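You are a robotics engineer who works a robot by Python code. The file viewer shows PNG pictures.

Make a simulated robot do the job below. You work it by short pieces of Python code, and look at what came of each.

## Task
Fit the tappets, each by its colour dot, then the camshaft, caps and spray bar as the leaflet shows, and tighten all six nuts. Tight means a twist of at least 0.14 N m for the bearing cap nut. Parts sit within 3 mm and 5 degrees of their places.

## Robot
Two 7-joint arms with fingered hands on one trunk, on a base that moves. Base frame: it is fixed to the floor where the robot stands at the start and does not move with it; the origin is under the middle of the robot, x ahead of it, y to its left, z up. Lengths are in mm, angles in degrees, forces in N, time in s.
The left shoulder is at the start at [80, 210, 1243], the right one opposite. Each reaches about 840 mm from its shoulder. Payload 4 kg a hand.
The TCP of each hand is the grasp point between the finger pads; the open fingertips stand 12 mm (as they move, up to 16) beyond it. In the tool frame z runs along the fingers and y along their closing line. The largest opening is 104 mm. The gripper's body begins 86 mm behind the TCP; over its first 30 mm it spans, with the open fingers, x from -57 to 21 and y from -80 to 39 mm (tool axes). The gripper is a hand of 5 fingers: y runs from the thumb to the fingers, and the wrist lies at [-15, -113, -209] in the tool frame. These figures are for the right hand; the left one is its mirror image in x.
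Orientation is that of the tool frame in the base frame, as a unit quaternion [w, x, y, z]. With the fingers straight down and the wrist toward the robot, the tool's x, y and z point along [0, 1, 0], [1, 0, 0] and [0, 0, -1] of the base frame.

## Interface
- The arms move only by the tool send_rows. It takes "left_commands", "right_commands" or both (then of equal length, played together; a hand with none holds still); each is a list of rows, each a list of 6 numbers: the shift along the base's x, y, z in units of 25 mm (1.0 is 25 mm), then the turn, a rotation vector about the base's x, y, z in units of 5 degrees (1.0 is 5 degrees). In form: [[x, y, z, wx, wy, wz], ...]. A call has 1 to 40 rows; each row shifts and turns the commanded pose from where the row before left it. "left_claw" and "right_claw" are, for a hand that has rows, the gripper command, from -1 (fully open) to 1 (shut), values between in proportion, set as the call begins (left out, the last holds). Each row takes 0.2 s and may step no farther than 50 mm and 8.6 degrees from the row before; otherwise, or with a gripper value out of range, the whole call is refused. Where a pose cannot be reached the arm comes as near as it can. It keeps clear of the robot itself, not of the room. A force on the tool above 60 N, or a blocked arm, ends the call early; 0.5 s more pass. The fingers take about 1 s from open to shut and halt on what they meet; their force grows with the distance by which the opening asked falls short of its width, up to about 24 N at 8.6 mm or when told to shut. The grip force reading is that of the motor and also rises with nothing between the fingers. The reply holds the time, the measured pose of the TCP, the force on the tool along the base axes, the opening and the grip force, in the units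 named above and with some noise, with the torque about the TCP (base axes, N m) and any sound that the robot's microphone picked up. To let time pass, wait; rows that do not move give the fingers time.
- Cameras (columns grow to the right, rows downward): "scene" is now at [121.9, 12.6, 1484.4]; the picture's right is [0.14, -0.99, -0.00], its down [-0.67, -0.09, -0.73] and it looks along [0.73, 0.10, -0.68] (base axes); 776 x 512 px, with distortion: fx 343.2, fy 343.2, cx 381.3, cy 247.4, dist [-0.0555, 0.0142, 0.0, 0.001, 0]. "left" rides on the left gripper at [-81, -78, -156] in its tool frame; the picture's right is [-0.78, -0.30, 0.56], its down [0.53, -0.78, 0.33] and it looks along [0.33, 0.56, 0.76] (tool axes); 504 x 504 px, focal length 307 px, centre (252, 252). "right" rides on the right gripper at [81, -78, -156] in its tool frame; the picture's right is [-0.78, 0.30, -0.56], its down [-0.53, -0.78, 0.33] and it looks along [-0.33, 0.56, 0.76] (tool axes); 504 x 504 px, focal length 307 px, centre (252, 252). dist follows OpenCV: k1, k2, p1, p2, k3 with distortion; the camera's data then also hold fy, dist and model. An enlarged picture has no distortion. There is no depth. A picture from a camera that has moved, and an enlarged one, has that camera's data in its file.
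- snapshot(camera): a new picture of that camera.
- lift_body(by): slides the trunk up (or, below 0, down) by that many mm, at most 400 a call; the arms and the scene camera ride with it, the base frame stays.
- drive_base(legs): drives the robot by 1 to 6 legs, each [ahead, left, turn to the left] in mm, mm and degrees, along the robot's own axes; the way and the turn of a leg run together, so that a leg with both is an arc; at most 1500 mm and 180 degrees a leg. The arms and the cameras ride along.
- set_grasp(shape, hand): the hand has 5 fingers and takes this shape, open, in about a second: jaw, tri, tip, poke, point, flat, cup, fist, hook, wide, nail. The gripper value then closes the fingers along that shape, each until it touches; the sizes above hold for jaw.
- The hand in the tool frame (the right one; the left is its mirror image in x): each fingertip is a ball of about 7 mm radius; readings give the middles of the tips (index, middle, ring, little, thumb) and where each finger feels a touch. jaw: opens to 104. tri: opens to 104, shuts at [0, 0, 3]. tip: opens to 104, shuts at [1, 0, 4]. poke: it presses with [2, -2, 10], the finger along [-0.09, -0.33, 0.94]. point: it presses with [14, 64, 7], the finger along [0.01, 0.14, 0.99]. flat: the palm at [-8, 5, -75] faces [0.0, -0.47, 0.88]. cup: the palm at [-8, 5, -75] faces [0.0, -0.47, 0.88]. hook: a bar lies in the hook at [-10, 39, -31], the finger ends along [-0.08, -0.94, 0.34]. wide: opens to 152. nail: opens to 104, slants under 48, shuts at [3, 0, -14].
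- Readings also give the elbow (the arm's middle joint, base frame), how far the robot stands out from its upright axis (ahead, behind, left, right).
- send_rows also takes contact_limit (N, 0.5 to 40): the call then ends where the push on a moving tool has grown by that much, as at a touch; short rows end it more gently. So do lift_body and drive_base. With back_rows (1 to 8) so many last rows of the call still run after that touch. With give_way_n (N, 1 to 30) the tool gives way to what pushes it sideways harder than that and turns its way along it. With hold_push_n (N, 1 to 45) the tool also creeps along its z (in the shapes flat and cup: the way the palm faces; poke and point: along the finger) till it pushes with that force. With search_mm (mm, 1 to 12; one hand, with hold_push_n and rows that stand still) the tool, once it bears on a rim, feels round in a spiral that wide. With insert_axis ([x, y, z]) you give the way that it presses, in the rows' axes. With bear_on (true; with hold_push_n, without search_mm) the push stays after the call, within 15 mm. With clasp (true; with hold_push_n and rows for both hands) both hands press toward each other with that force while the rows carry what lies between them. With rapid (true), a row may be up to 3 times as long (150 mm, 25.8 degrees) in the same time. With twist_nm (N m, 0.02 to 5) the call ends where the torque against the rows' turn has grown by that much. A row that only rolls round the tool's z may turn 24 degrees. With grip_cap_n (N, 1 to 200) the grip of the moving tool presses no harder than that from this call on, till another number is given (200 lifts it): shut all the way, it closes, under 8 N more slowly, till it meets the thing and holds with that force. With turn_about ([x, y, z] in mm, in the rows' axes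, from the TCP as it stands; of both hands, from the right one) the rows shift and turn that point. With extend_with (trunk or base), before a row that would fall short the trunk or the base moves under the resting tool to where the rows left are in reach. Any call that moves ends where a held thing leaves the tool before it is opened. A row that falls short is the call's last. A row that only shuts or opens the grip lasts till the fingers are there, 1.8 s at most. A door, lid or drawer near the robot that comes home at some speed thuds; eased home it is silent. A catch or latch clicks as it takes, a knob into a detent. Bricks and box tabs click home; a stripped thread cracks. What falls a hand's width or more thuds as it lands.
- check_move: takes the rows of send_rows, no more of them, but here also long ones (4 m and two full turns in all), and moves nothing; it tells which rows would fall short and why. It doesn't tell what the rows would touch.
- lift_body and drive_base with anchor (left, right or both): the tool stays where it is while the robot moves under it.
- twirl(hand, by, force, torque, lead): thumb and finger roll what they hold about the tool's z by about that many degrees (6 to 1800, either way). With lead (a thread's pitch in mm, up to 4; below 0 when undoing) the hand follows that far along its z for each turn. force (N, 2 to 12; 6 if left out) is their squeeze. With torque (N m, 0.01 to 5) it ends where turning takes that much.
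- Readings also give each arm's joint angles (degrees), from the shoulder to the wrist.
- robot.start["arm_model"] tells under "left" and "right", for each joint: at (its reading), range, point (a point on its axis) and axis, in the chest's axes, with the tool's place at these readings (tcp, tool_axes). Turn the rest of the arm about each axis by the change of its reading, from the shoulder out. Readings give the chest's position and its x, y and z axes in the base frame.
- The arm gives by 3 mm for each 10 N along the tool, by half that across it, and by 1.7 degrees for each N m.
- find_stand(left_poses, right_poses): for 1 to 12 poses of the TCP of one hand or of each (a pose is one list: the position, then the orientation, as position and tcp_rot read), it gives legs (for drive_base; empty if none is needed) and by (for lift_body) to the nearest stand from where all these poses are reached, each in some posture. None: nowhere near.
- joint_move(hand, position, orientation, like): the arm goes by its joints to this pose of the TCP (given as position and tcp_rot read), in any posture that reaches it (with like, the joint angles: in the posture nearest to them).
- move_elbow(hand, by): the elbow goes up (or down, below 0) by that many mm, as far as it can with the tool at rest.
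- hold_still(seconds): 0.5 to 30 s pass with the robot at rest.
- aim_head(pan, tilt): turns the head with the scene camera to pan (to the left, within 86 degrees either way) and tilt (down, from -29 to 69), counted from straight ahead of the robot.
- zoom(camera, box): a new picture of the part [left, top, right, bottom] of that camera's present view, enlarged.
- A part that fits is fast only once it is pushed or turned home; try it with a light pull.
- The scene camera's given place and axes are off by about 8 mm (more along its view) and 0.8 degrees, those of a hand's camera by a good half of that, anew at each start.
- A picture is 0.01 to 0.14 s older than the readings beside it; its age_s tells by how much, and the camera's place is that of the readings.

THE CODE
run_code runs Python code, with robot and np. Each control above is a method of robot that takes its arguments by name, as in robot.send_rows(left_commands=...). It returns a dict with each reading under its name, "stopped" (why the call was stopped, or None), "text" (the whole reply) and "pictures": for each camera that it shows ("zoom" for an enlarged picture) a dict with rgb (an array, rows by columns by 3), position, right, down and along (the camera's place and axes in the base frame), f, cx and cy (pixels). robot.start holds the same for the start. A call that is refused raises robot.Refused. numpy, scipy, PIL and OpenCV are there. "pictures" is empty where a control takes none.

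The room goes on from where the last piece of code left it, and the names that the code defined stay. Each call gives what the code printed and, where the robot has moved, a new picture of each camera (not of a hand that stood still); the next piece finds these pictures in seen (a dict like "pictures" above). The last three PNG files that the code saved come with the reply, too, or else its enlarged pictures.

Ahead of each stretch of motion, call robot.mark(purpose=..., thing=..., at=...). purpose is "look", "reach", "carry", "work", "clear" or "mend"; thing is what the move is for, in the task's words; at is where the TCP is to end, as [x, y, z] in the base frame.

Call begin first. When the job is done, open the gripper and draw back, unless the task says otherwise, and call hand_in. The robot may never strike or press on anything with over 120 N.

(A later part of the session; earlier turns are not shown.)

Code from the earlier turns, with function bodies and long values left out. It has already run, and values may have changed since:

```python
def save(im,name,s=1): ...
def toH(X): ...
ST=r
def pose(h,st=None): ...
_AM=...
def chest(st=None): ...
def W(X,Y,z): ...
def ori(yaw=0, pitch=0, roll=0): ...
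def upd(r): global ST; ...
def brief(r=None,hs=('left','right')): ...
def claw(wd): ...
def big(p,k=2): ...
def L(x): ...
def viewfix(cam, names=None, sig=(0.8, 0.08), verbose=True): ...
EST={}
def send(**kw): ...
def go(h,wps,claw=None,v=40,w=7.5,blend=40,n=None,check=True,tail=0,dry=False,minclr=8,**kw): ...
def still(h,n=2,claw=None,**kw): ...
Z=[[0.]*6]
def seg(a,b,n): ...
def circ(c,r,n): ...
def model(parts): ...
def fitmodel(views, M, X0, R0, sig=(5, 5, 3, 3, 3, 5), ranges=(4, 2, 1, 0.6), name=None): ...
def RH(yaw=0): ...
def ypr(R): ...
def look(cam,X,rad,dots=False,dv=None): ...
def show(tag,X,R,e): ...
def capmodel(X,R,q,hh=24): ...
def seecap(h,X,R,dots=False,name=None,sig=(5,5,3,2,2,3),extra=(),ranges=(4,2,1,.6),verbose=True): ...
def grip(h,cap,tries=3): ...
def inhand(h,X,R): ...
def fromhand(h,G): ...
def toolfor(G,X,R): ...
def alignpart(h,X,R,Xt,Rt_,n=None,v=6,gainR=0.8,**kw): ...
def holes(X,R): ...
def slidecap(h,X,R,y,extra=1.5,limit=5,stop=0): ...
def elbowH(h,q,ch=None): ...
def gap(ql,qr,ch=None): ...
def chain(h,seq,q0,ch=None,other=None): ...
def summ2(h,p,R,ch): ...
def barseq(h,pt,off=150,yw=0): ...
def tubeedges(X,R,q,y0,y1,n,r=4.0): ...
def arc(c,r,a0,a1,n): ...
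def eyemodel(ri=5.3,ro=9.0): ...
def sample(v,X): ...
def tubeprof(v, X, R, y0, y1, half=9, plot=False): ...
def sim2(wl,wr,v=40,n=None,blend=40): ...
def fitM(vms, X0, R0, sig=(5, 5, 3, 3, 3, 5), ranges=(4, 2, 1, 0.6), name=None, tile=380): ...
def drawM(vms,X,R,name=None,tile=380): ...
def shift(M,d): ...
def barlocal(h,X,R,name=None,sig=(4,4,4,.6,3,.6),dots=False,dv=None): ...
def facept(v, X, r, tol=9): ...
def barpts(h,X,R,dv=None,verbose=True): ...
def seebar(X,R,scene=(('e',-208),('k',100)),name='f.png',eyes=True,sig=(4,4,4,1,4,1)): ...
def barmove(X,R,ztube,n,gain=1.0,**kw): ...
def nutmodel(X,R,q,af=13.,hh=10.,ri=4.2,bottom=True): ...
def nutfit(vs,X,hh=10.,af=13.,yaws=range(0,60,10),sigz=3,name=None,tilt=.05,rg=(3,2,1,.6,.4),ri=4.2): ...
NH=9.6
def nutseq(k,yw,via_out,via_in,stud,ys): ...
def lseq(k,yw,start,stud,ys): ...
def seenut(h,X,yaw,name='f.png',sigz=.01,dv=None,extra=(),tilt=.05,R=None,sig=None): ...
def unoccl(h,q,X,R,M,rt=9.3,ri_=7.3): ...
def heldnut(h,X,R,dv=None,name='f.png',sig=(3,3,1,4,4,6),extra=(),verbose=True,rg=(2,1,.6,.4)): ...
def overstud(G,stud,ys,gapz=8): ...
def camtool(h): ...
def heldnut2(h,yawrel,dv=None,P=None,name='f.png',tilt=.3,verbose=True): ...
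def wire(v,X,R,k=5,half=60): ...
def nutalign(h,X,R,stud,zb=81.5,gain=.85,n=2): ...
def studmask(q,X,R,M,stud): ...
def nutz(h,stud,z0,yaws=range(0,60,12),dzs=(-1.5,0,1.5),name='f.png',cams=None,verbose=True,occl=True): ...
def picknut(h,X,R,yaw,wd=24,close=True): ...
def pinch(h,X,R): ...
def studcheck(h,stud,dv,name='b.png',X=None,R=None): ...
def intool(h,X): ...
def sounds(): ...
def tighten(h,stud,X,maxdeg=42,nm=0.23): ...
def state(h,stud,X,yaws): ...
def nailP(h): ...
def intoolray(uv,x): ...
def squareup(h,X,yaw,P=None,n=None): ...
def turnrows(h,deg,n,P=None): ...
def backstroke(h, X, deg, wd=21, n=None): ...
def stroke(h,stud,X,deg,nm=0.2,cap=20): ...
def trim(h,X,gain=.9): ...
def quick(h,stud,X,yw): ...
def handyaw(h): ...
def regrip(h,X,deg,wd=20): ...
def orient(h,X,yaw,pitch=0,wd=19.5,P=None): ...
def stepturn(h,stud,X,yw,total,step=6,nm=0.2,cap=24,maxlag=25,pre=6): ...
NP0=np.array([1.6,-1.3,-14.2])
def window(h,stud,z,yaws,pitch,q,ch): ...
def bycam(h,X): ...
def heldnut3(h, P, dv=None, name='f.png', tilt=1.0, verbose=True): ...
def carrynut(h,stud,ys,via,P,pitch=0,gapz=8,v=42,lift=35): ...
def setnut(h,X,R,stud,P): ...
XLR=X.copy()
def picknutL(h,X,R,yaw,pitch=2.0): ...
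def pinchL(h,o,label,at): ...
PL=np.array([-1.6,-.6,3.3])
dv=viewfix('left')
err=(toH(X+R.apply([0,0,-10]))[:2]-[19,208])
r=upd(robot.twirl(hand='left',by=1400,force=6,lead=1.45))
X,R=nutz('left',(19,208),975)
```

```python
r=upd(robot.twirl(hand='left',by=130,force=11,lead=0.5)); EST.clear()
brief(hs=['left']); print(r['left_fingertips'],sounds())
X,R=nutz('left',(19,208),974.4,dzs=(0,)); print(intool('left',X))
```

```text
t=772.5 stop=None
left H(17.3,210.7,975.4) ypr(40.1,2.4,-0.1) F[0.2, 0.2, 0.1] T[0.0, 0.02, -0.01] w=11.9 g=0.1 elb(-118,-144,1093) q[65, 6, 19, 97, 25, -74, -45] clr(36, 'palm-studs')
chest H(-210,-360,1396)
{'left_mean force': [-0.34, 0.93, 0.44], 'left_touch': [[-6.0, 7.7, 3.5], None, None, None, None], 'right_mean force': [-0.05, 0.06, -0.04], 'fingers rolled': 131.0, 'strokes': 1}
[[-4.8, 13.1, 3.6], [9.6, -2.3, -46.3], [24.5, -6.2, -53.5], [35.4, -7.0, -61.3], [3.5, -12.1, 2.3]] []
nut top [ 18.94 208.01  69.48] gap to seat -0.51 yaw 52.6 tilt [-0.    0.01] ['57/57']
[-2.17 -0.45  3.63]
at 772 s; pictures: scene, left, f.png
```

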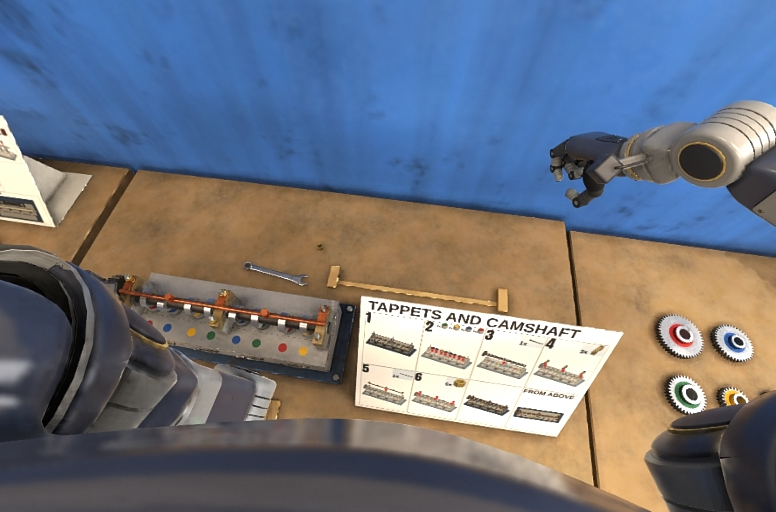

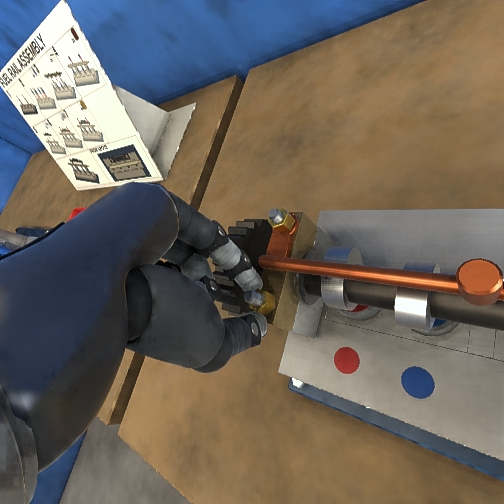

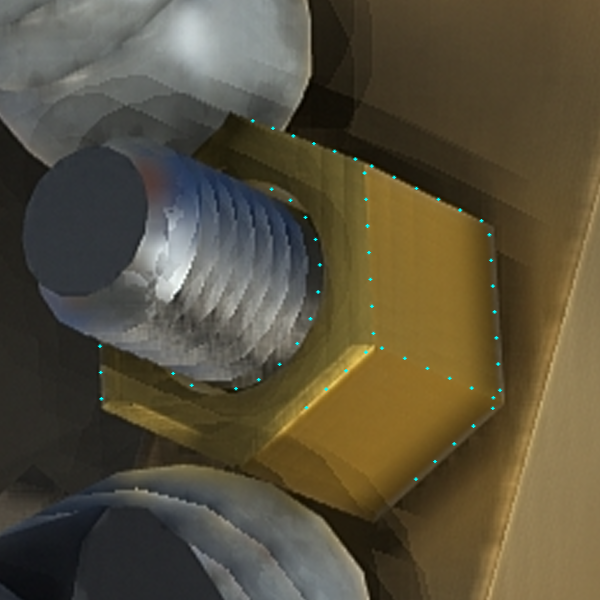

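```python
print(Z,NP0,PL,NH); brief(); print(ST['left_fingertips']); print([k for k in ST.keys()])
print(toH(X),toH(XLR))
for c in ('scene','left'):
    p=robot.snapshot(camera=c)['pictures'][c]; save(p['rgb'],c+'.png',1.5)
```

```text
[[0.0, 0.0, 0.0, 0.0, 0.0, 0.0]] [  1.6  -1.3 -14.2] [-1.6 -0.6  3.3] 9.6
t=772.5 stop=None
left H(17.3,210.7,975.4) ypr(40.1,2.4,-0.1) F[0.2, 0.2, 0.1] T[0.0, 0.02, -0.01] w=11.9 g=0.1 elb(-118,-144,1093) q[65, 6, 19, 97, 25, -74, -45] clr(36, 'palm-studs')
right H(277.5,-596.6,1162.2) ypr(24.1,-0.0,0.0) F[0.5, -0.4, -0.4] T[0.0, 0.01, 0.01] w=21.2 g=0.0 elb(-42,-859,1401) q[68, 90, -96, 107, 77, -49, 19] clr(135, 'fing-wall')
chest H(-210,-360,1396)
{'left_mean force': [-0.34, 0.93, 0.44], 'left_touch': [[-6.0, 7.7, 3.5], None, None, None, None], 'right_mean force': [-0.05, 0.06, -0.04], 'fingers rolled': 131.0, 'strokes': 1}
[[-4.8, 13.1, 3.6], [9.6, -2.3, -46.3], [24.5, -6.2, -53.5], [35.4, -7.0, -61.3], [3.5, -12.1, 2.3]]
['stopped', 'text', 't', 'left_position', 'left_tcp_rot', 'left_force', 'left_mean force', 'left_wrist_torque', 'left_grip_width', 'left_gripper_force', 'left_shape', 'left_fingertips', 'left_touch', 'left_joint angles', 'left_elbow', 'right_position', 'right_tcp_rot', 'right_force', 'right_mean force', 'right_wrist_torque', 'right_grip_width', 'right_gripper_force', 'right_shape', 'right_fingertips', 'right_joint angles', 'right_elbow', 'trunk travel left (down, up)', 'robot x, y, heading', 'stands out', 'chest position', 'chest axes', 'head pan, tilt', 'fingers rolled', 'strokes', 'pictures']
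[ 18.94 208.01  69.48] [ 73.22 207.99  72.67]
at 772 s; pictures: scene.png, left.png
```

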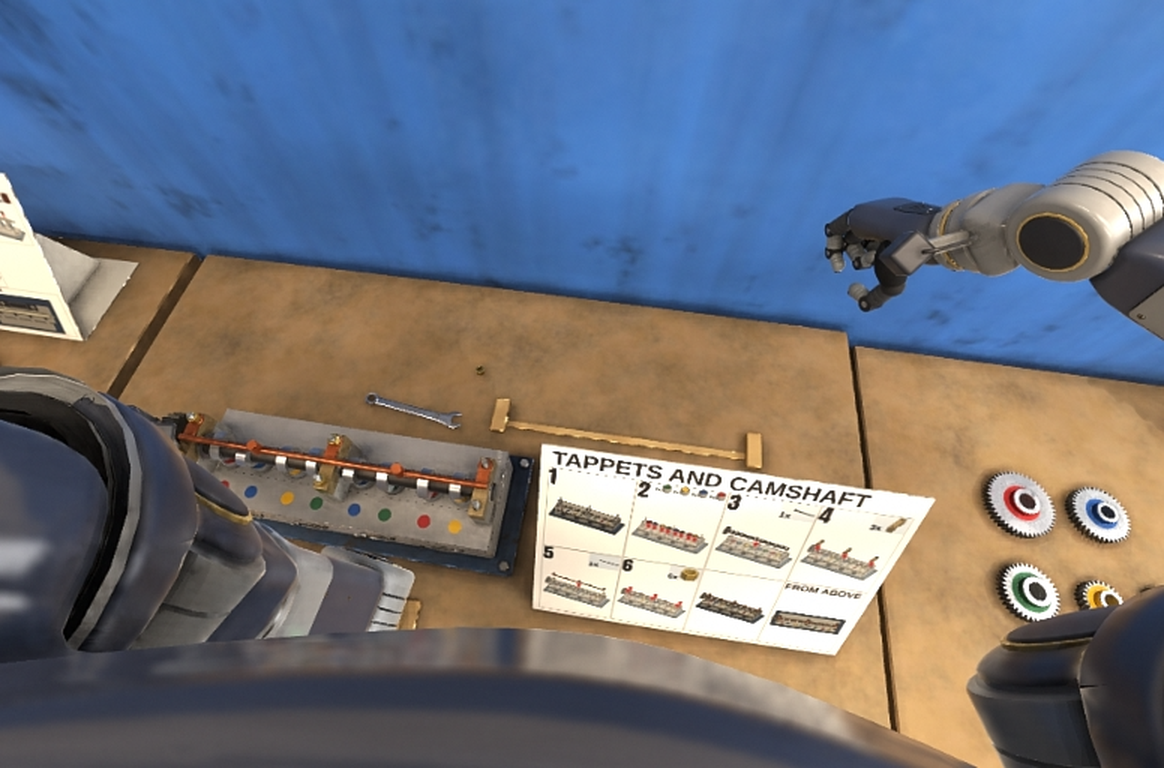

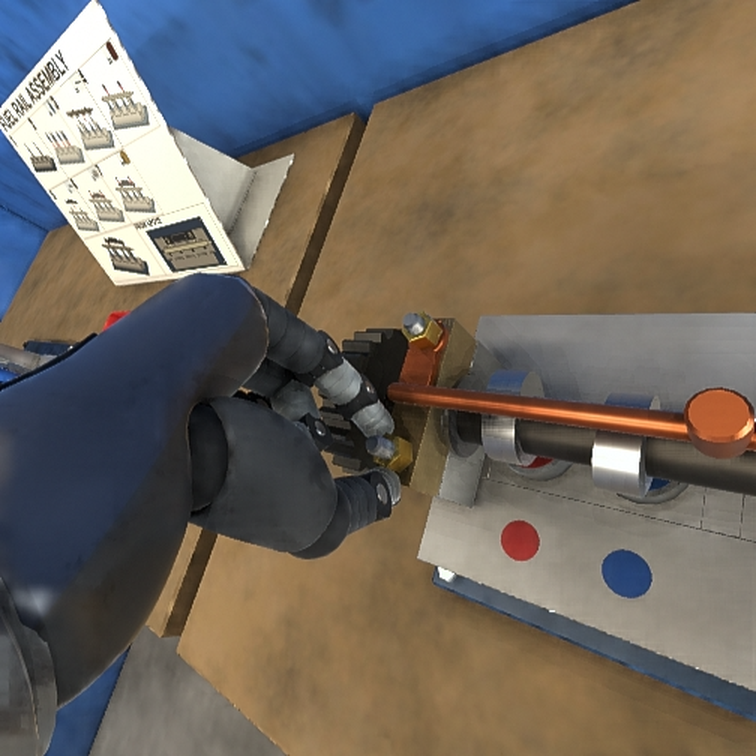

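```python
h='left'; stud=(19,208); XLF=X.copy()
Rg=ori(-10,5); tg=XLF-Rg.apply(nailP(h))
robot.mark(purpose='reach',thing='left front bearing cap nut',at=L(tg))
still(h,n=1,claw=claw(22),grip_cap_n=24); EST.clear(); pp,Rt=pose(h)
wps=[(pp+[0,0,24],Rt),(np.array([tg[0],tg[1],1011]),Rg)]
go(h,wps,dry=True,v=14,blend=8)
go(h,wps,v=14,blend=8); brief(hs=[h])
upd(robot.set_grasp(shape='nail',hand=h)); brief(hs=[h]); print(ST[h+'_fingertips'])
still(h,n=1,claw=claw(20)); brief(hs=[h]); print(ST[h+'_fingertips'])
X,R=nutz(h,stud,974.5,dzs=(0,),yaws=(52,)); print(intool(h,XLF))
```

```text
10 every row is in reach (array([  76.,   26.,   16.,   78.,   36., -108.,  -89.]), np.float64(0.2), (42, 'palm-studs', 0))
t=775.5 stop=None
left H(21.1,209.0,1013.2) ypr(-10.2,4.7,0.4) F[-0.5, -0.7, -0.7] T[-0.02, -0.02, 0.01] w=22.3 g=0.0 elb(-91,-40,1118) q[76, 26, 17, 79, 36, -108, -90] clr(72, 'palm-studs')
chest H(-210,-359,1396)
{"left joints allow a turn about the tool's z of": [120.0, -280.0]}
t=776.4 stop=None
left H(21.4,209.1,1013.2) ypr(-10.0,4.7,0.4) F[-0.5, 0.0, -0.4] T[0.02, 0.0, -0.03] w=90.6 g=0.1 elb(-94,-41,1115) q[76, 26, 17, 79, 36, -108, -89] clr(71, 'palm-studs')
chest H(-210,-359,1396)
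[[-0.7, 58.0, 2.3], [9.2, -4.1, -46.4], [24.5, -7.2, -55.2], [37.1, -8.0, -60.8], [0.5, -58.9, 2.8]]
t=778.5 stop=None
left H(21.4,209.1,1013.2) ypr(-10.0,4.7,0.4) F[-0.3, 0.0, -0.1] T[0.01, 0.01, 0.01] w=20.4 g=0.1 elb(-94,-41,1115) q[76, 26, 17, 79, 36, -108, -89] clr(71, 'palm-studs')
chest H(-210,-359,1396)
{'left_mean force': [0.01, 0.03, 0.01], 'right_mean force': [0.08, 0.04, -0.08], "left joints allow a turn about the tool's z of": [120.0, -280.0]}
[[-3.5, 16.8, -14.0], [9.2, -4.1, -46.4], [24.5, -7.2, -55.2], [35.6, -7.6, -62.1], [-2.7, -17.6, -15.3]]
nut top [ 19.   208.06  69.48] gap to seat -0.52 yaw 52.5 tilt [-0.01 -0.  ] ['85/92']
[-0.5  -5.4  39.17]
at 779 s; pictures: scene, left, f.png
```

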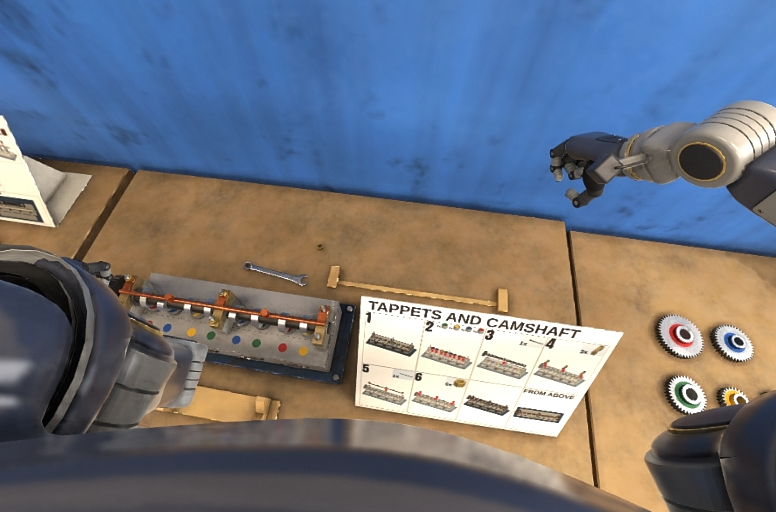

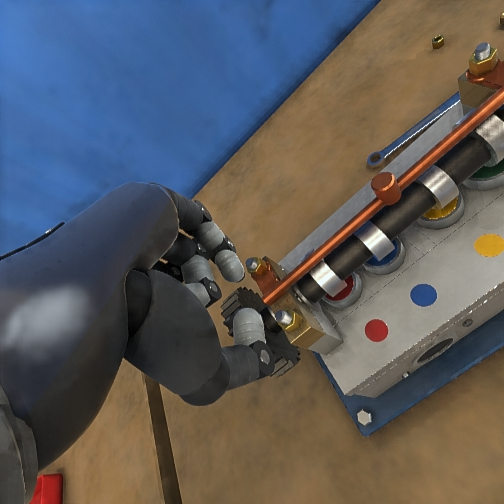

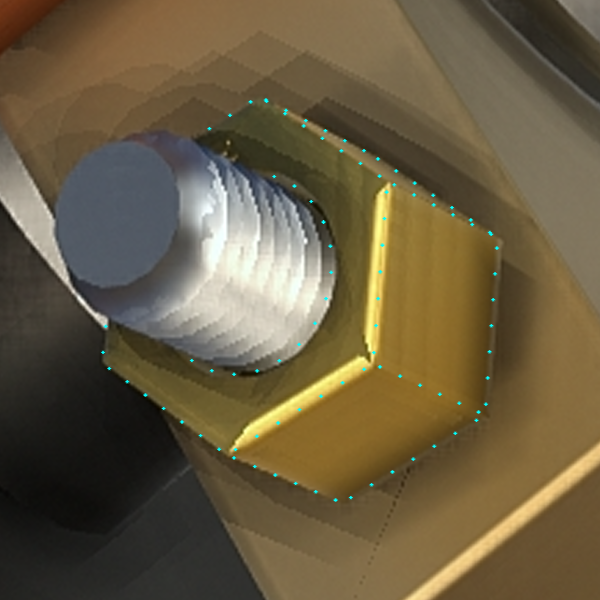

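```python
def lowerto(h,X,yaw,pitch,mid=12,dz=0.0,dy=0.0):
    P=nailP(h)+[0,dy,0]; o=intool(h,X); pp,Rt=pose(h); Rg=ori(yaw,pitch); tg=pp+Rt.apply(o)-Rg.apply(P)+[0,0,dz]; EST.pop(h,None)
    go(h,[(tg+[0,0,mid],Rg)],v=14,tail=1,check=False); brief(hs=[h])
    o=intool(h,X); pp,Rt=pose(h); d=Rt.apply(o-P)+[0,0,dz]; print('nut in tool',o.round(2),'d',d.round(2))
    rows=[[d[0]/25*.9,d[1]/25*.9,d[2]/25*.25,0,0,0]]+[[0,0,d[2]/25*.25,0,0,0]]*3
    send(**{h+'_commands':[L(r) for r in rows]+Z},contact_limit=3); brief(hs=[h]); o=intool(h,X); print('nut in tool',o.round(2),ST[h+'_fingertips']); return o
o=lowerto(h,XLF,-10.5,5,dz=0.5,dy=0.5)
X,R=nutz(h,stud,974.5,dzs=(0,),yaws=(52,))
p,q=look(h,XLF,45); save(p['rgb'],'a.png',1.5)
```

```text
t=780.0 stop=None
left H(21.2,209.8,970.8) ypr(-10.5,4.9,-0.2) F[0.1, 0.4, -0.3] T[-0.01, -0.01, 0.0] w=20.4 g=0.0 elb(-96,-45,1115) q[76, 25, 16, 73, 35, -103, -94] clr(30, 'palm-studs')
chest H(-210,-359,1396)
{"left joints allow a turn about the tool's z of": [120.0, -280.0]}
nut in tool [-0.5  -1.07 -2.37] d [  0.97   0.85 -11.32]
t=781.2 stop=None
left H(20.2,211.5,961.6) ypr(-10.5,5.1,-0.1) F[-0.6, 2.8, 3.2] T[0.04, -0.12, 0.07] w=20.4 g=0.0 elb(-96,-45,1115) q[76, 25, 17, 71, 35, -101, -96] clr(20, 'palm-studs')
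chest H(-210,-359,1397)
{"left joints allow a turn about the tool's z of": [110.0, -270.0]}
nut in tool [ -2.43  -0.82 -11.54] [[-3.5, 17.9, -13.9], [9.2, -4.1, -46.4], [24.5, -7.2, -55.2], [37.7, -8.4, -62.0], [-2.1, -18.2, -15.3]]
nut top [ 19.03 207.85  69.61] gap to seat -0.38 yaw 52.1 tilt [-0.    0.01] ['76/83']
at 781 s; pictures: scene, left, f.png, a.png
```

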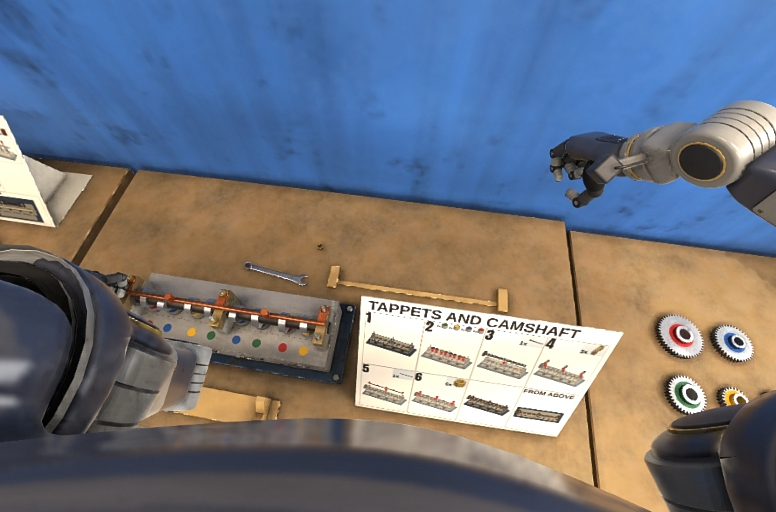

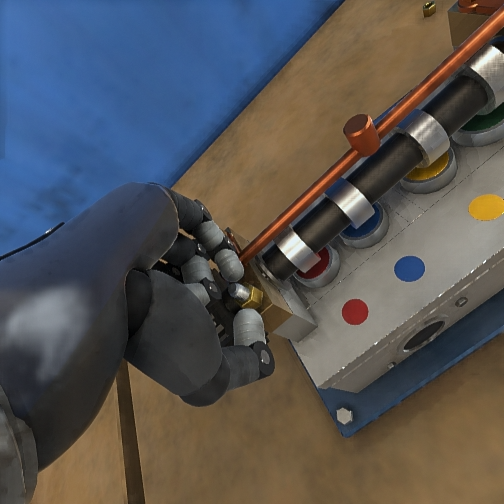

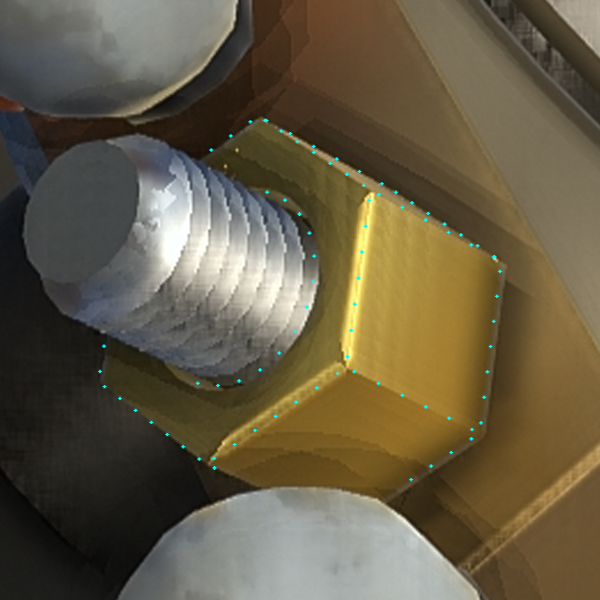

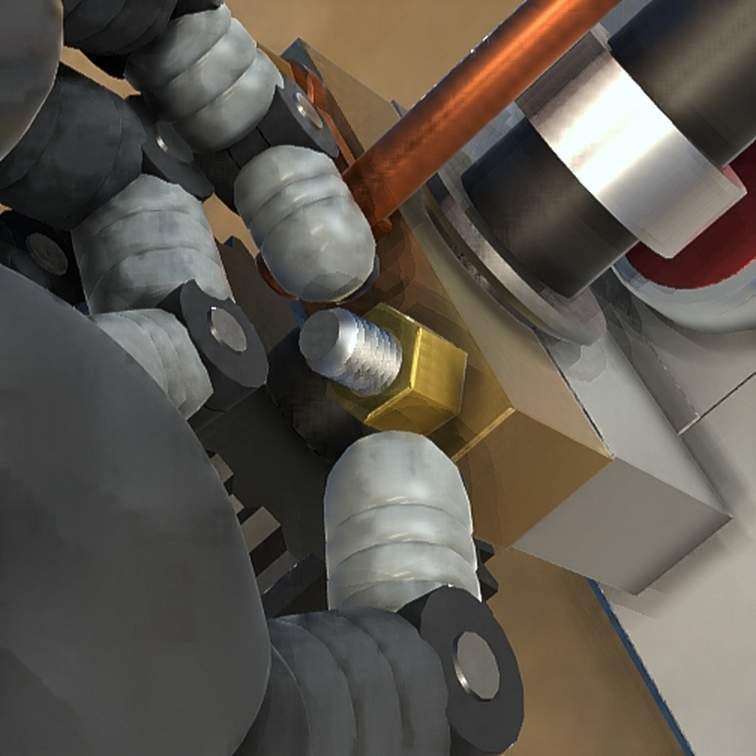

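```python
Fs=[];Ts=[]
for i in range(3):
    upd(robot.hold_still(seconds=0.5)); Fs.append(ST['left_force']); Ts.append(ST['left_wrist_torque']); print(ST['left_force'],ST['left_wrist_torque'],ST.get('left_touch'),ST['left_fingertips'][0],ST['left_fingertips'][4],ST['left_position'])
Fm=np.mean(Fs,0); Tm=np.mean(Ts,0); print(Fm,Tm,np.cross(Fm,Tm)/(Fm@Fm)*1000)
p,q=look(h,W(40,208,974),22); im=big(p,1.6); save(im,'a.png')
```

```text
[-0.2, 1.7, 1.8] [-0.06, 0.01, -0.04] None [-3.5, 17.9, -13.9] [-2.1, -18.2, -15.3] [859.2, 925.3, 961.5]
[-0.4, 3.1, 3.1] [0.0, -0.11, 0.09] None [-3.5, 17.9, -13.9] [-2.1, -18.2, -15.3] [859.2, 925.2, 961.5]
[0.0, 1.9, 1.7] [-0.05, 0.02, 0.0] None [-3.5, 17.9, -13.9] [-2.1, -18.2, -15.3] [859.2, 925.1, 961.5]
[-0.2   2.23  2.2 ] [-0.04 -0.03  0.02] [ 9.72 -7.84  8.84]
at 783 s; pictures: scene, a.png
```

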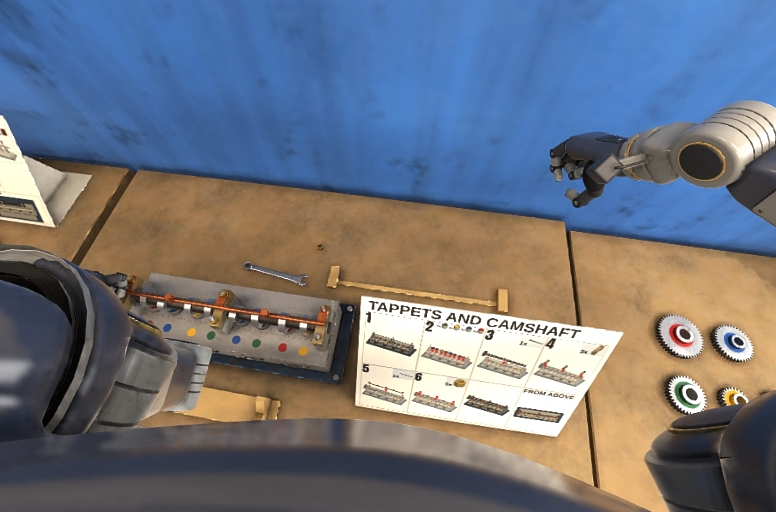

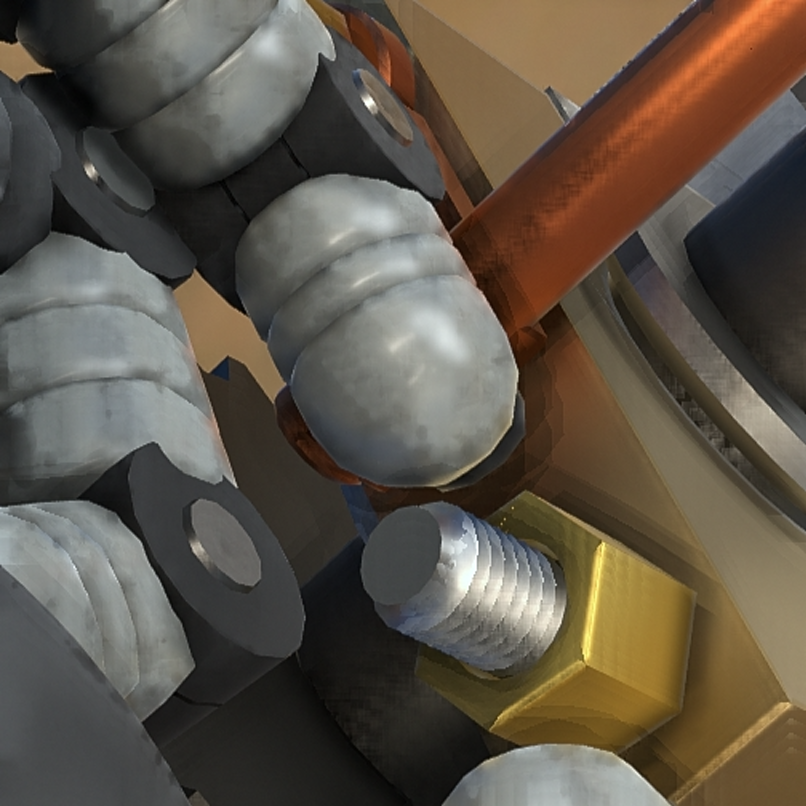

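```python
still(h,n=1,claw=claw(16)); brief(hs=[h]); print(ST[h+'_fingertips']); o=intool(h,XLF); print(o)
d=pose(h)[1].apply(o-nailP(h)-[0,0,0.6])*0.9; print(d)
send(**{h+'_commands':[[*L(d/25),0,0,0]]+Z}); brief(hs=[h]); o=intool(h,XLF); print(o,ST[h+'_fingertips'])
X,R=nutz(h,stud,974.5,dzs=(0,),yaws=(52,))
```

```text
t=783.6 stop=None
left H(20.1,210.1,961.2) ypr(-10.5,5.0,-0.1) F[-0.5, 0.4, -1.3] T[0.01, 0.0, 0.02] w=15.8 g=0.1 elb(-96,-45,1115) q[76, 25, 16, 71, 35, -102, -96] clr(20, 'palm-studs')
chest H(-210,-359,1396)
{'left_mean force': [-0.28, 1.82, 1.75], 'right_mean force': [-0.1, -0.02, 0.06], "left joints allow a turn about the tool's z of": [110.0, -270.0]}
[[-2.3, 12.8, -14.5], [8.5, -4.2, -49.0], [24.6, -6.7, -57.5], [36.5, -7.5, -63.8], [-3.1, -13.4, -16.2]]
[ -1.88  -0.3  -12.29]
[ 0.91 -0.48 -1.09]
t=784.5 stop=None
left H(21.7,209.9,960.6) ypr(-10.3,5.2,-0.2) F[0.4, 2.5, 7.2] T[-0.08, -0.24, 0.1] w=17.2 g=0.0 elb(-97,-48,1115) q[76, 24, 17, 71, 35, -101, -96] clr(19, 'palm-studs')
chest H(-210,-360,1397)
{"left joints allow a turn about the tool's z of": [110.0, -270.0]}
[ -1.57  -1.86 -12.62] [[-2.9, 16.4, -13.9], [7.9, -3.4, -47.9], [24.7, -6.2, -55.9], [37.8, -8.2, -62.2], [-2.5, -15.5, -14.9]]
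nut top [ 19.03 207.86  69.34] gap to seat -0.65 yaw 52.4 tilt [-0.01  0.01] ['53/58']
at 784 s; pictures: scene, left, f.png
```

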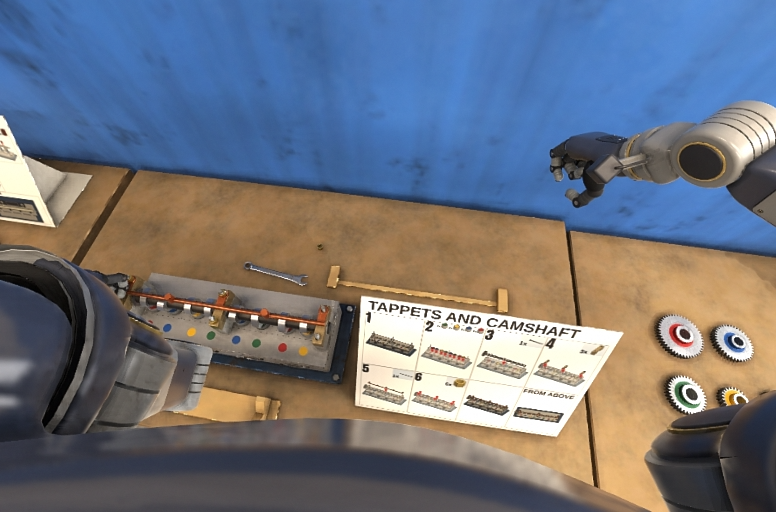

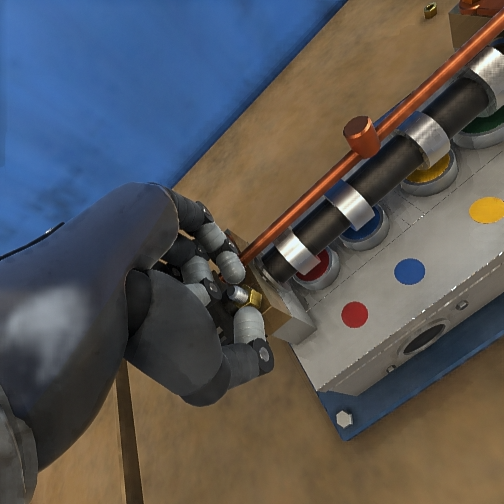

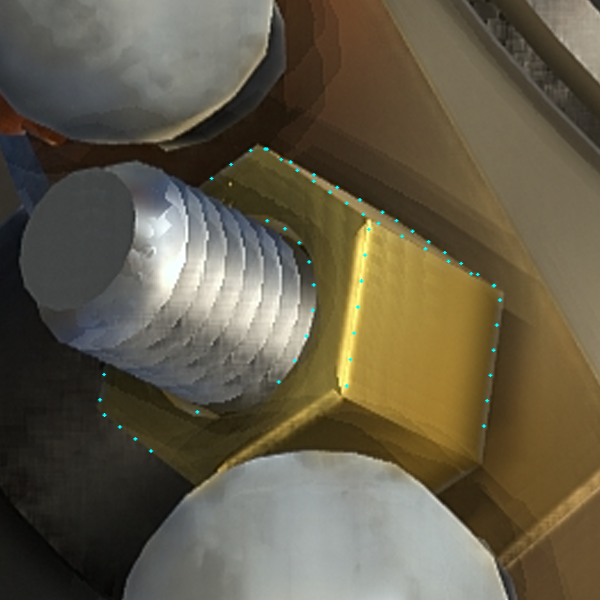

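```python
robot.mark(purpose='work',thing='left front bearing cap nut',at=L(pose(h)[0]))
yw=stepturn(h,stud,XLF,-7.6,30,step=6,nm=0.22,maxlag=25,pre=4)
brief(hs=[h])
```

```text
grip 24.2 6.0 [[0.4, 4.9, -8.8], None, None, None, [0.6, -7.7, -7.6]]
hand -10.5 nut -10.0 lag 0.5 T -0.06 g 24 w 6.0 Txy [0.02 0.01] F [-0.6 -0.2 -8.6] nut [ -0.2  -1.8 -11. ] tips [ -4.    9.1 -14. ] [ -1.2 -12.  -15.5] touch [0.4, 4.9, -8.8] [0.6, -7.7, -7.6] ['30/31'] []
hand -16.5 nut -10.4 lag 6.1 T 0.07 g 24 w 5.6 Txy [ 0.06 -0.  ] F [-2.6  1.4 -8.1] nut [ -0.6  -1.9 -11. ] tips [ -4.    9.1 -14. ] [ -2.8 -12.2 -15.6] touch [-1.7, 4.9, -7.9] [1.5, -7.8, -8.1] ['17/19'] []
hand -22.4 nut -12.9 lag 9.5 T 0.04 g 24 w 5.5 Txy [0.04 0.01] F [-1.3  1.  -7.9] nut [  0.2  -1.6 -10.8] tips [ -4.    9.1 -14. ] [ -2.8 -12.2 -15.6] touch [-2.3, 4.9, -8.3] [1.3, -7.8, -8.5] ['18/19'] []
hand -28.3 nut -20.2 lag 8.1 T 0.08 g 24 w 5.8 Txy [ 0.01 -0.02] F [-4.5  0.8 -6.6] nut [ -0.4  -1.7 -11.1] tips [ -4.    9.1 -14. ] [ -2.8 -12.2 -15.6] touch [-4.0, 5.2, -8.5] [0.6, -7.7, -8.4] ['19/21'] []
hand -34.0 nut -26.7 lag 7.3 T 0.13 g 24 w 5.8 Txy [0.03 0.01] F [-1.5  1.3 -7.5] nut [ -1.1  -1.6 -10.9] tips [ -4.    9.1 -14. ] [ -2.8 -12.2 -15.6] touch [-4.1, 5.4, -7.9] [-0.1, -7.7, -8.2] ['20/22'] []
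hand -40.1 nut -32.7 lag 7.4 T 0.10 g 24 w 5.8 Txy [ 0.05 -0.02] F [ 0.9  1.  -7.4] nut [ -0.5  -2.  -10.6] tips [ -4.    9.1 -14. ] [ -2.8 -12.2 -15.6] touch [-4.3, 5.1, -7.9] [0.3, -7.5, -7.6] ['22/24'] []
t=788.6 stop=None
left H(22.4,207.8,962.6) ypr(-40.1,5.0,-0.3) F[0.9, 0.4, 7.5] T[0.02, 0.08, 0.1] w=5.8 g=23.8 elb(-96,4,1141) q[79, 36, 8, 54, 32, -113, -118] clr(21, 'palm-studs')
chest H(-210,-359,1396)
{'left_touch': [[-4.3, 5.1, -7.9], None, None, None, [0.3, -7.5, -7.6]], "left joints allow a turn about the tool's z of": [80.0, -300.0]}
at 789 s; pictures: scene, left, f.png
```

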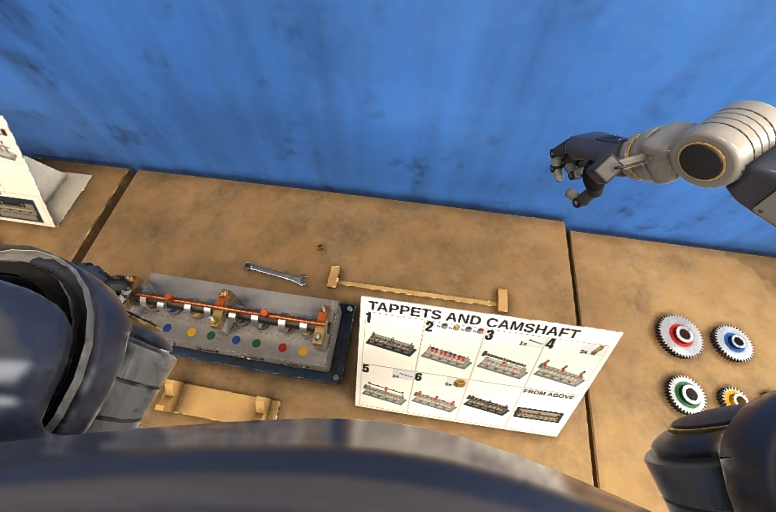

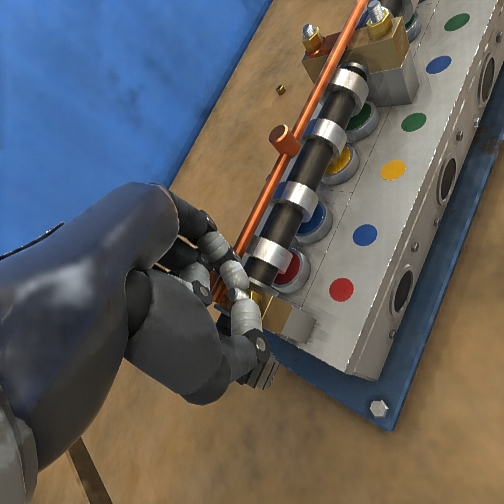

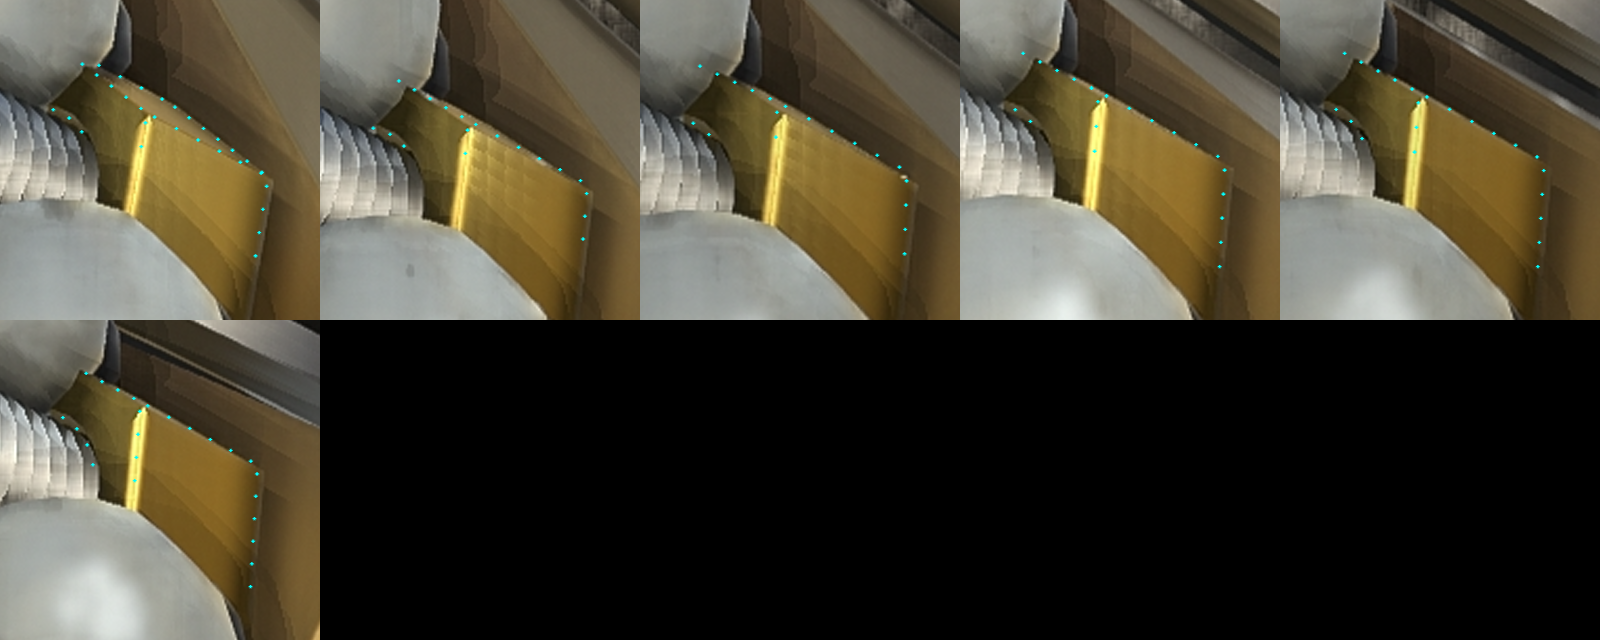

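```python
rows=turnrows(h,42,7); c=robot.check_move(left_commands=rows); print(c['text'][:600])
q=window(h,stud,962.5,range(-46,-90,-6),5,np.array(ST[h+'_joint angles']),chest()); print(_AM[h]['rng'])
```

```text
every row is in reach
left fingertips at the last pose, as now bent (base frame): [[857.0, 912.0, 975.0], [868.0, 928.0, 1018.0], [884.0, 932.0, 1025.0], [896.0, 935.0, 1029.0], [856.0, 933.0, 974.0]]
    -46 [80, 38, 5, 51, 32, -114, -122] 1.3 (22, 'palm-studs') [ -96.   15. 1147.]
    -52 [82, 40, -2, 48, 35, -114, -125] 5.0 (21, 'palm-studs') [-103.   25. 1153.]
    -58 [84, 42, -11, 45, 39, -114, -128] 5.6 (21, 'palm-studs') [-111.   35. 1159.]
    -64 [86, 45, -19, 42, 44, -114, -131] 4.7 (21, 'palm-studs') [-119.   48. 1170.]
    -70 [87, 47, -27, 39, 48, -114, -135] 3.7 (21, 'palm-studs') [-124.   57. 1178.]
    -76 [87, 50, -34, 36, 52, -114, -139] 3.1 (22, 'palm-studs') [-126.   69. 1190.]
    -82 [86, 52, -40, 34, 55, -114, -143] 2.6 (22, 'palm-studs') [-123.   77. 1199.]
    -88 [85, 54, -46, 32, 58, -114, -147] 2.6 (22, 'palm-studs') [-120.   84. 1208.]
[[-107.  107.]
 [ -66.  124.]
 [-147.  147.]
 [   2.  147.]
 [-164.  164.]
 [-115.  115.]
 [-172.  172.]]
at 789 s; pictures: scene
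```

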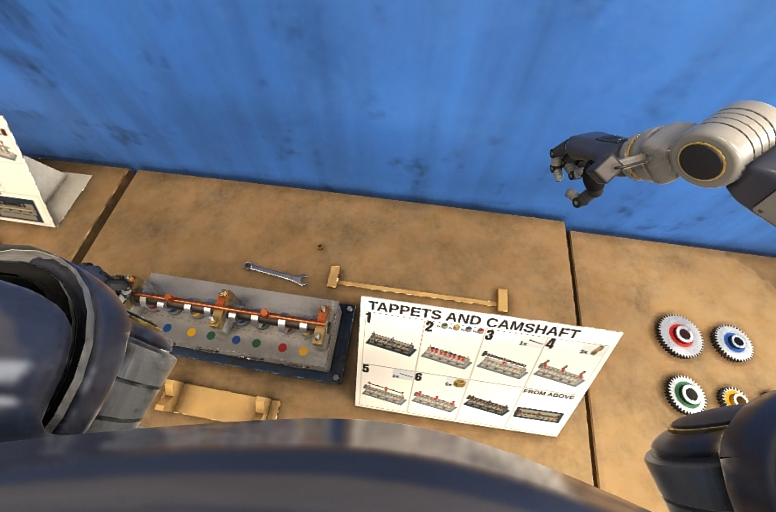

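```python
yw=stepturn(h,stud,XLF,yw,42,step=6,nm=0.21,maxlag=25,pre=4)
brief(hs=[h])
```

```text
hand -40.1 nut -33.2 lag 6.9 T 0.10 g 24 w 5.8 Txy [ 0.05 -0.02] F [ 0.9  1.  -7.4] nut [ -0.5  -2.  -10.6] tips [ -4.    9.1 -14. ] [ -2.8 -12.2 -15.6] touch [-4.3, 5.1, -7.9] [0.3, -7.5, -7.6] ['23/25'] []
hand -46.1 nut -38.8 lag 7.4 T 0.17 g 24 w 5.8 Txy [0.02 0.01] F [-0.   1.7 -7.2] nut [ -0.5  -1.3 -10.7] tips [ -4.    9.1 -14. ] [ -2.8 -12.2 -15.6] touch [-3.7, 4.7, -8.3] [-0.2, -7.5, -8.3] ['22/24'] []
hand -52.2 nut -45.6 lag 6.6 T 0.15 g 24 w 5.6 Txy [0.08 0.02] F [ 2.5  0.7 -5.6] nut [ -1.1  -1.6 -10.8] tips [ -3.8   9.  -12.9] [ -2.8 -12.2 -15.6] touch [-4.0, 5.8, -7.8] [-0.3, -8.6, -7.9] ['23/25'] []
hand -58.0 nut -51.8 lag 6.3 T 0.19 g 24 w 5.6 Txy [ 0.   -0.01] F [ 4.2  1.5 -7.8] nut [ -1.   -1.4 -11. ] tips [ -3.3   8.7 -13.7] [ -2.8 -12.2 -15.6] touch [-4.2, 6.1, -7.9] [-0.6, -8.5, -7.6] ['23/24'] []
hand -64.2 nut -55.0 lag 9.2 T 0.22 g 24 w 5.6 Txy [-0.05 -0.03] F [ 2.6  3.5 -7.2] nut [ -0.6  -1.6 -10.9] tips [ -3.6   8.9 -13.3] [ -3.9 -11.9 -15.2] touch [-5.4, 5.5, -8.8] [0.7, -8.1, -8.8] ['16/20'] []
hand -70.0 nut -60.0 lag 9.9 T 0.24 g 24 w 5.4 Txy [ 0.04 -0.01] F [ 2.2  2.5 -8. ] nut [ -1.2  -1.6 -10.7] tips [ -3.6   8.9 -13.3] [ -3.9 -11.9 -15.2] touch [-4.3, 6.2, -7.9] [-1.6, -7.2, -8.0] ['23/25'] []
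t=791.9 stop=None
left H(23.7,206.0,963.1) ypr(-70.0,5.3,-0.3) F[2.7, -1.0, 8.2] T[0.05, 0.07, 0.24] w=5.4 g=23.5 elb(-114,55,1176) q[84, 47, -21, 38, 43, -116, -136] clr(22, 'palm-studs')
chest H(-210,-360,1397)
{'left_touch': [[-4.3, 6.2, -7.9], None, None, None, [-1.6, -7.2, -8.0]], "left joints allow a turn about the tool's z of": [50.0, -320.0]}
at 792 s; pictures: scene, left, f.png
```

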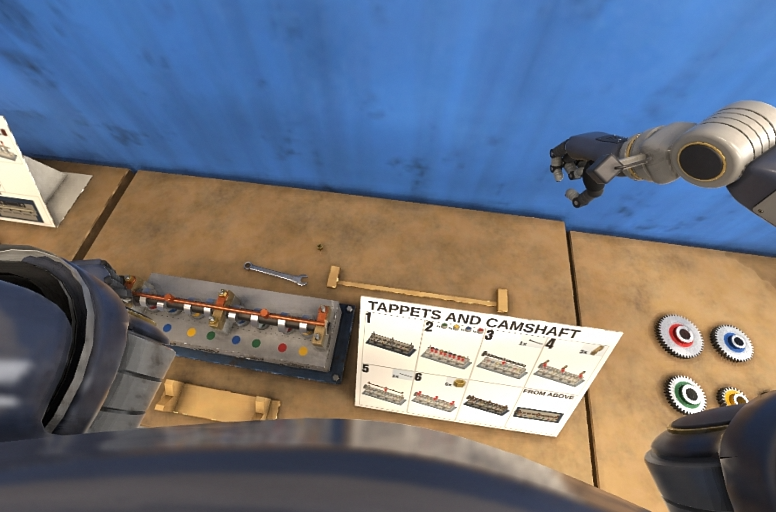

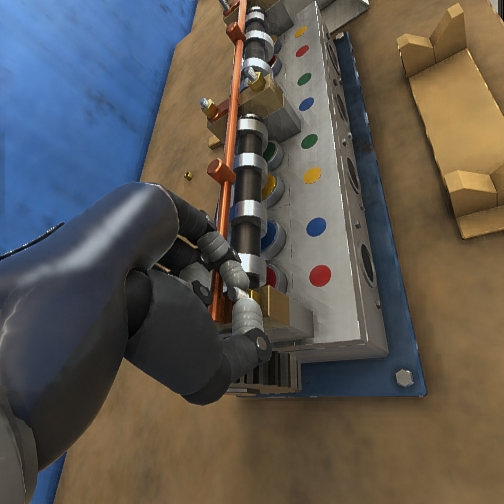

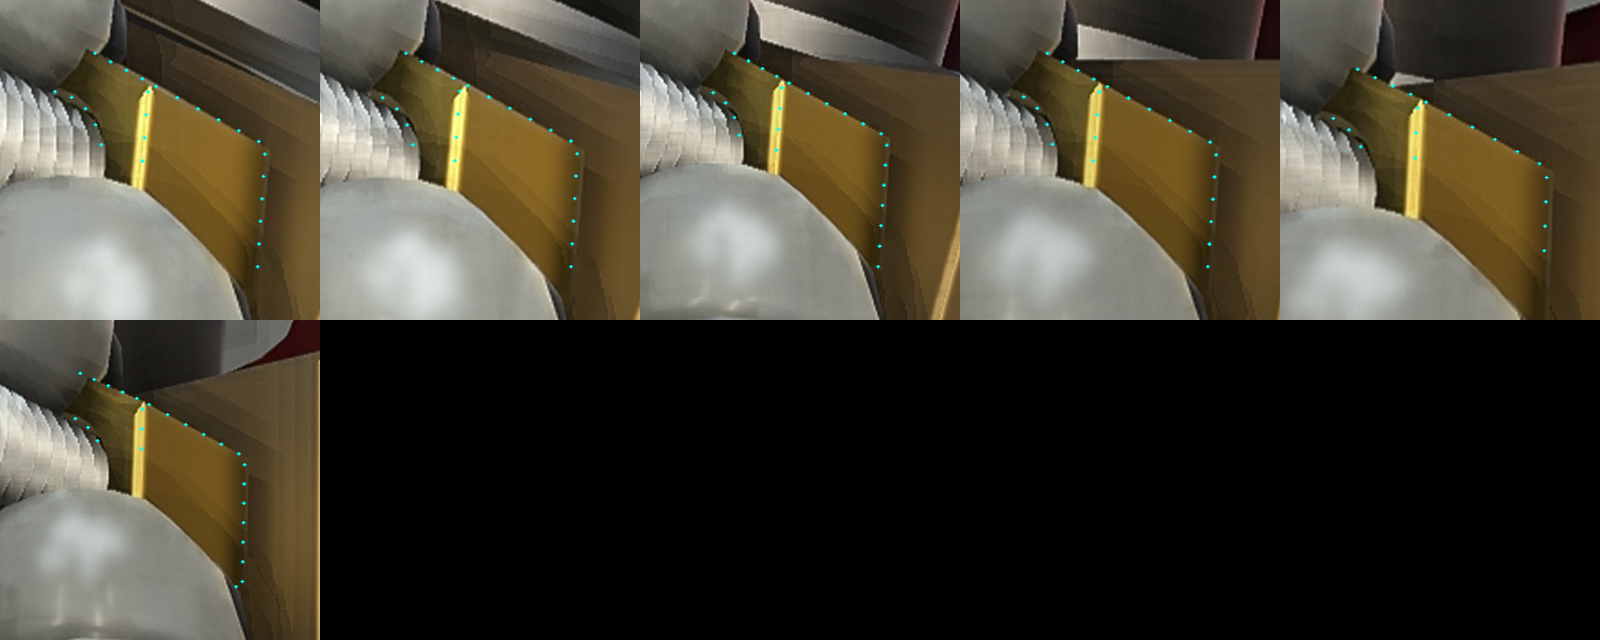

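```python
stud=(73,208); q0=np.array(ST[h+'_joint angles']); pp,Rt=pose(h)
for pitch in (0,-3):
    Rg=ori(77,pitch); tg=XLR-Rg.apply(nailP(h))
    wps=[(pp+[0,0,26],Rt),(W(40,208,997),ori(0,2)),(tg+[0,0,28],Rg)]
    q=chain(h,[('over',wps),('down',[(tg,Rg)])],q0)
    window(h,stud,964,range(71,5,-12),pitch,q,chest())
    go(h,wps,dry=True,v=14,blend=8)
```

```text
over [85, 8, -30, 99, -10, -72, 23] 6.4 (38, 'palm-studs', 0) arm 109 [-136. -126. 1096.] 
down [86, 6, -30, 95, -11, -67, 24] 0.0 (23, 'palm-studs', 0) arm 79 [-138. -136. 1096.] 
    71 [87, 6, -29, 96, -6, -65, 15] 0.0 (24, 'palm-studs') [-138. -137. 1096.]
    59 [90, 6, -28, 96, 5, -64, -3] 0.1 (24, 'palm-studs') [-138. -137. 1096.]
    47 [93, 8, -27, 94, 15, -66, -20] 0.0 (24, 'palm-studs') [-139. -128. 1096.]
    35 [95, 11, -26, 91, 25, -70, -34] 0.1 (24, 'palm-studs') [-141. -112. 1098.]
    23 [96, 15, -26, 87, 33, -74, -47] 0.2 (24, 'palm-studs') [-143.  -92. 1102.]
    11 [97, 19, -27, 82, 40, -79, -59] 0.2 (24, 'palm-studs') [-147.  -72. 1107.]
23 every row is in reach (array([ 87.,   8., -32.,  99., -10., -72.,  24.]), np.float64(5.4), (28, 'palm-studs', 0))
over [84, 11, -29, 98, -8, -76, 23] 6.4 (38, 'palm-studs', 0) arm 117 [-134. -110. 1098.] 
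down [85, 9, -29, 94, -9, -70, 23] 0.0 (23, 'palm-studs', 0) arm 88 [-136. -121. 1097.] 
    71 [86, 9, -29, 95, -5, -69, 15] 0.0 (24, 'palm-studs') [-136. -121. 1097.]
    59 [89, 9, -28, 94, 5, -68, -1] 0.0 (24, 'palm-studs') [-137. -122. 1097.]
    47 [92, 10, -27, 93, 15, -69, -17] 0.1 (24, 'palm-studs') [-139. -117. 1097.]
    35 [94, 13, -27, 90, 23, -72, -32] 0.2 (24, 'palm-studs') [-141. -102. 1100.]
    23 [95, 16, -27, 86, 31, -76, -45] 0.2 (24, 'palm-studs') [-143.  -87. 1103.]
    11 [96, 20, -28, 82, 37, -81, -56] 0.1 (21, 'palm-studs') [-146.  -67. 1108.]
24 every row is in reach (array([ 87.,  11., -32.,  98.,  -8., -76.,  24.]), np.float64(5.4), (28, 'palm-studs', 0))
at 792 s; pictures: scene
```

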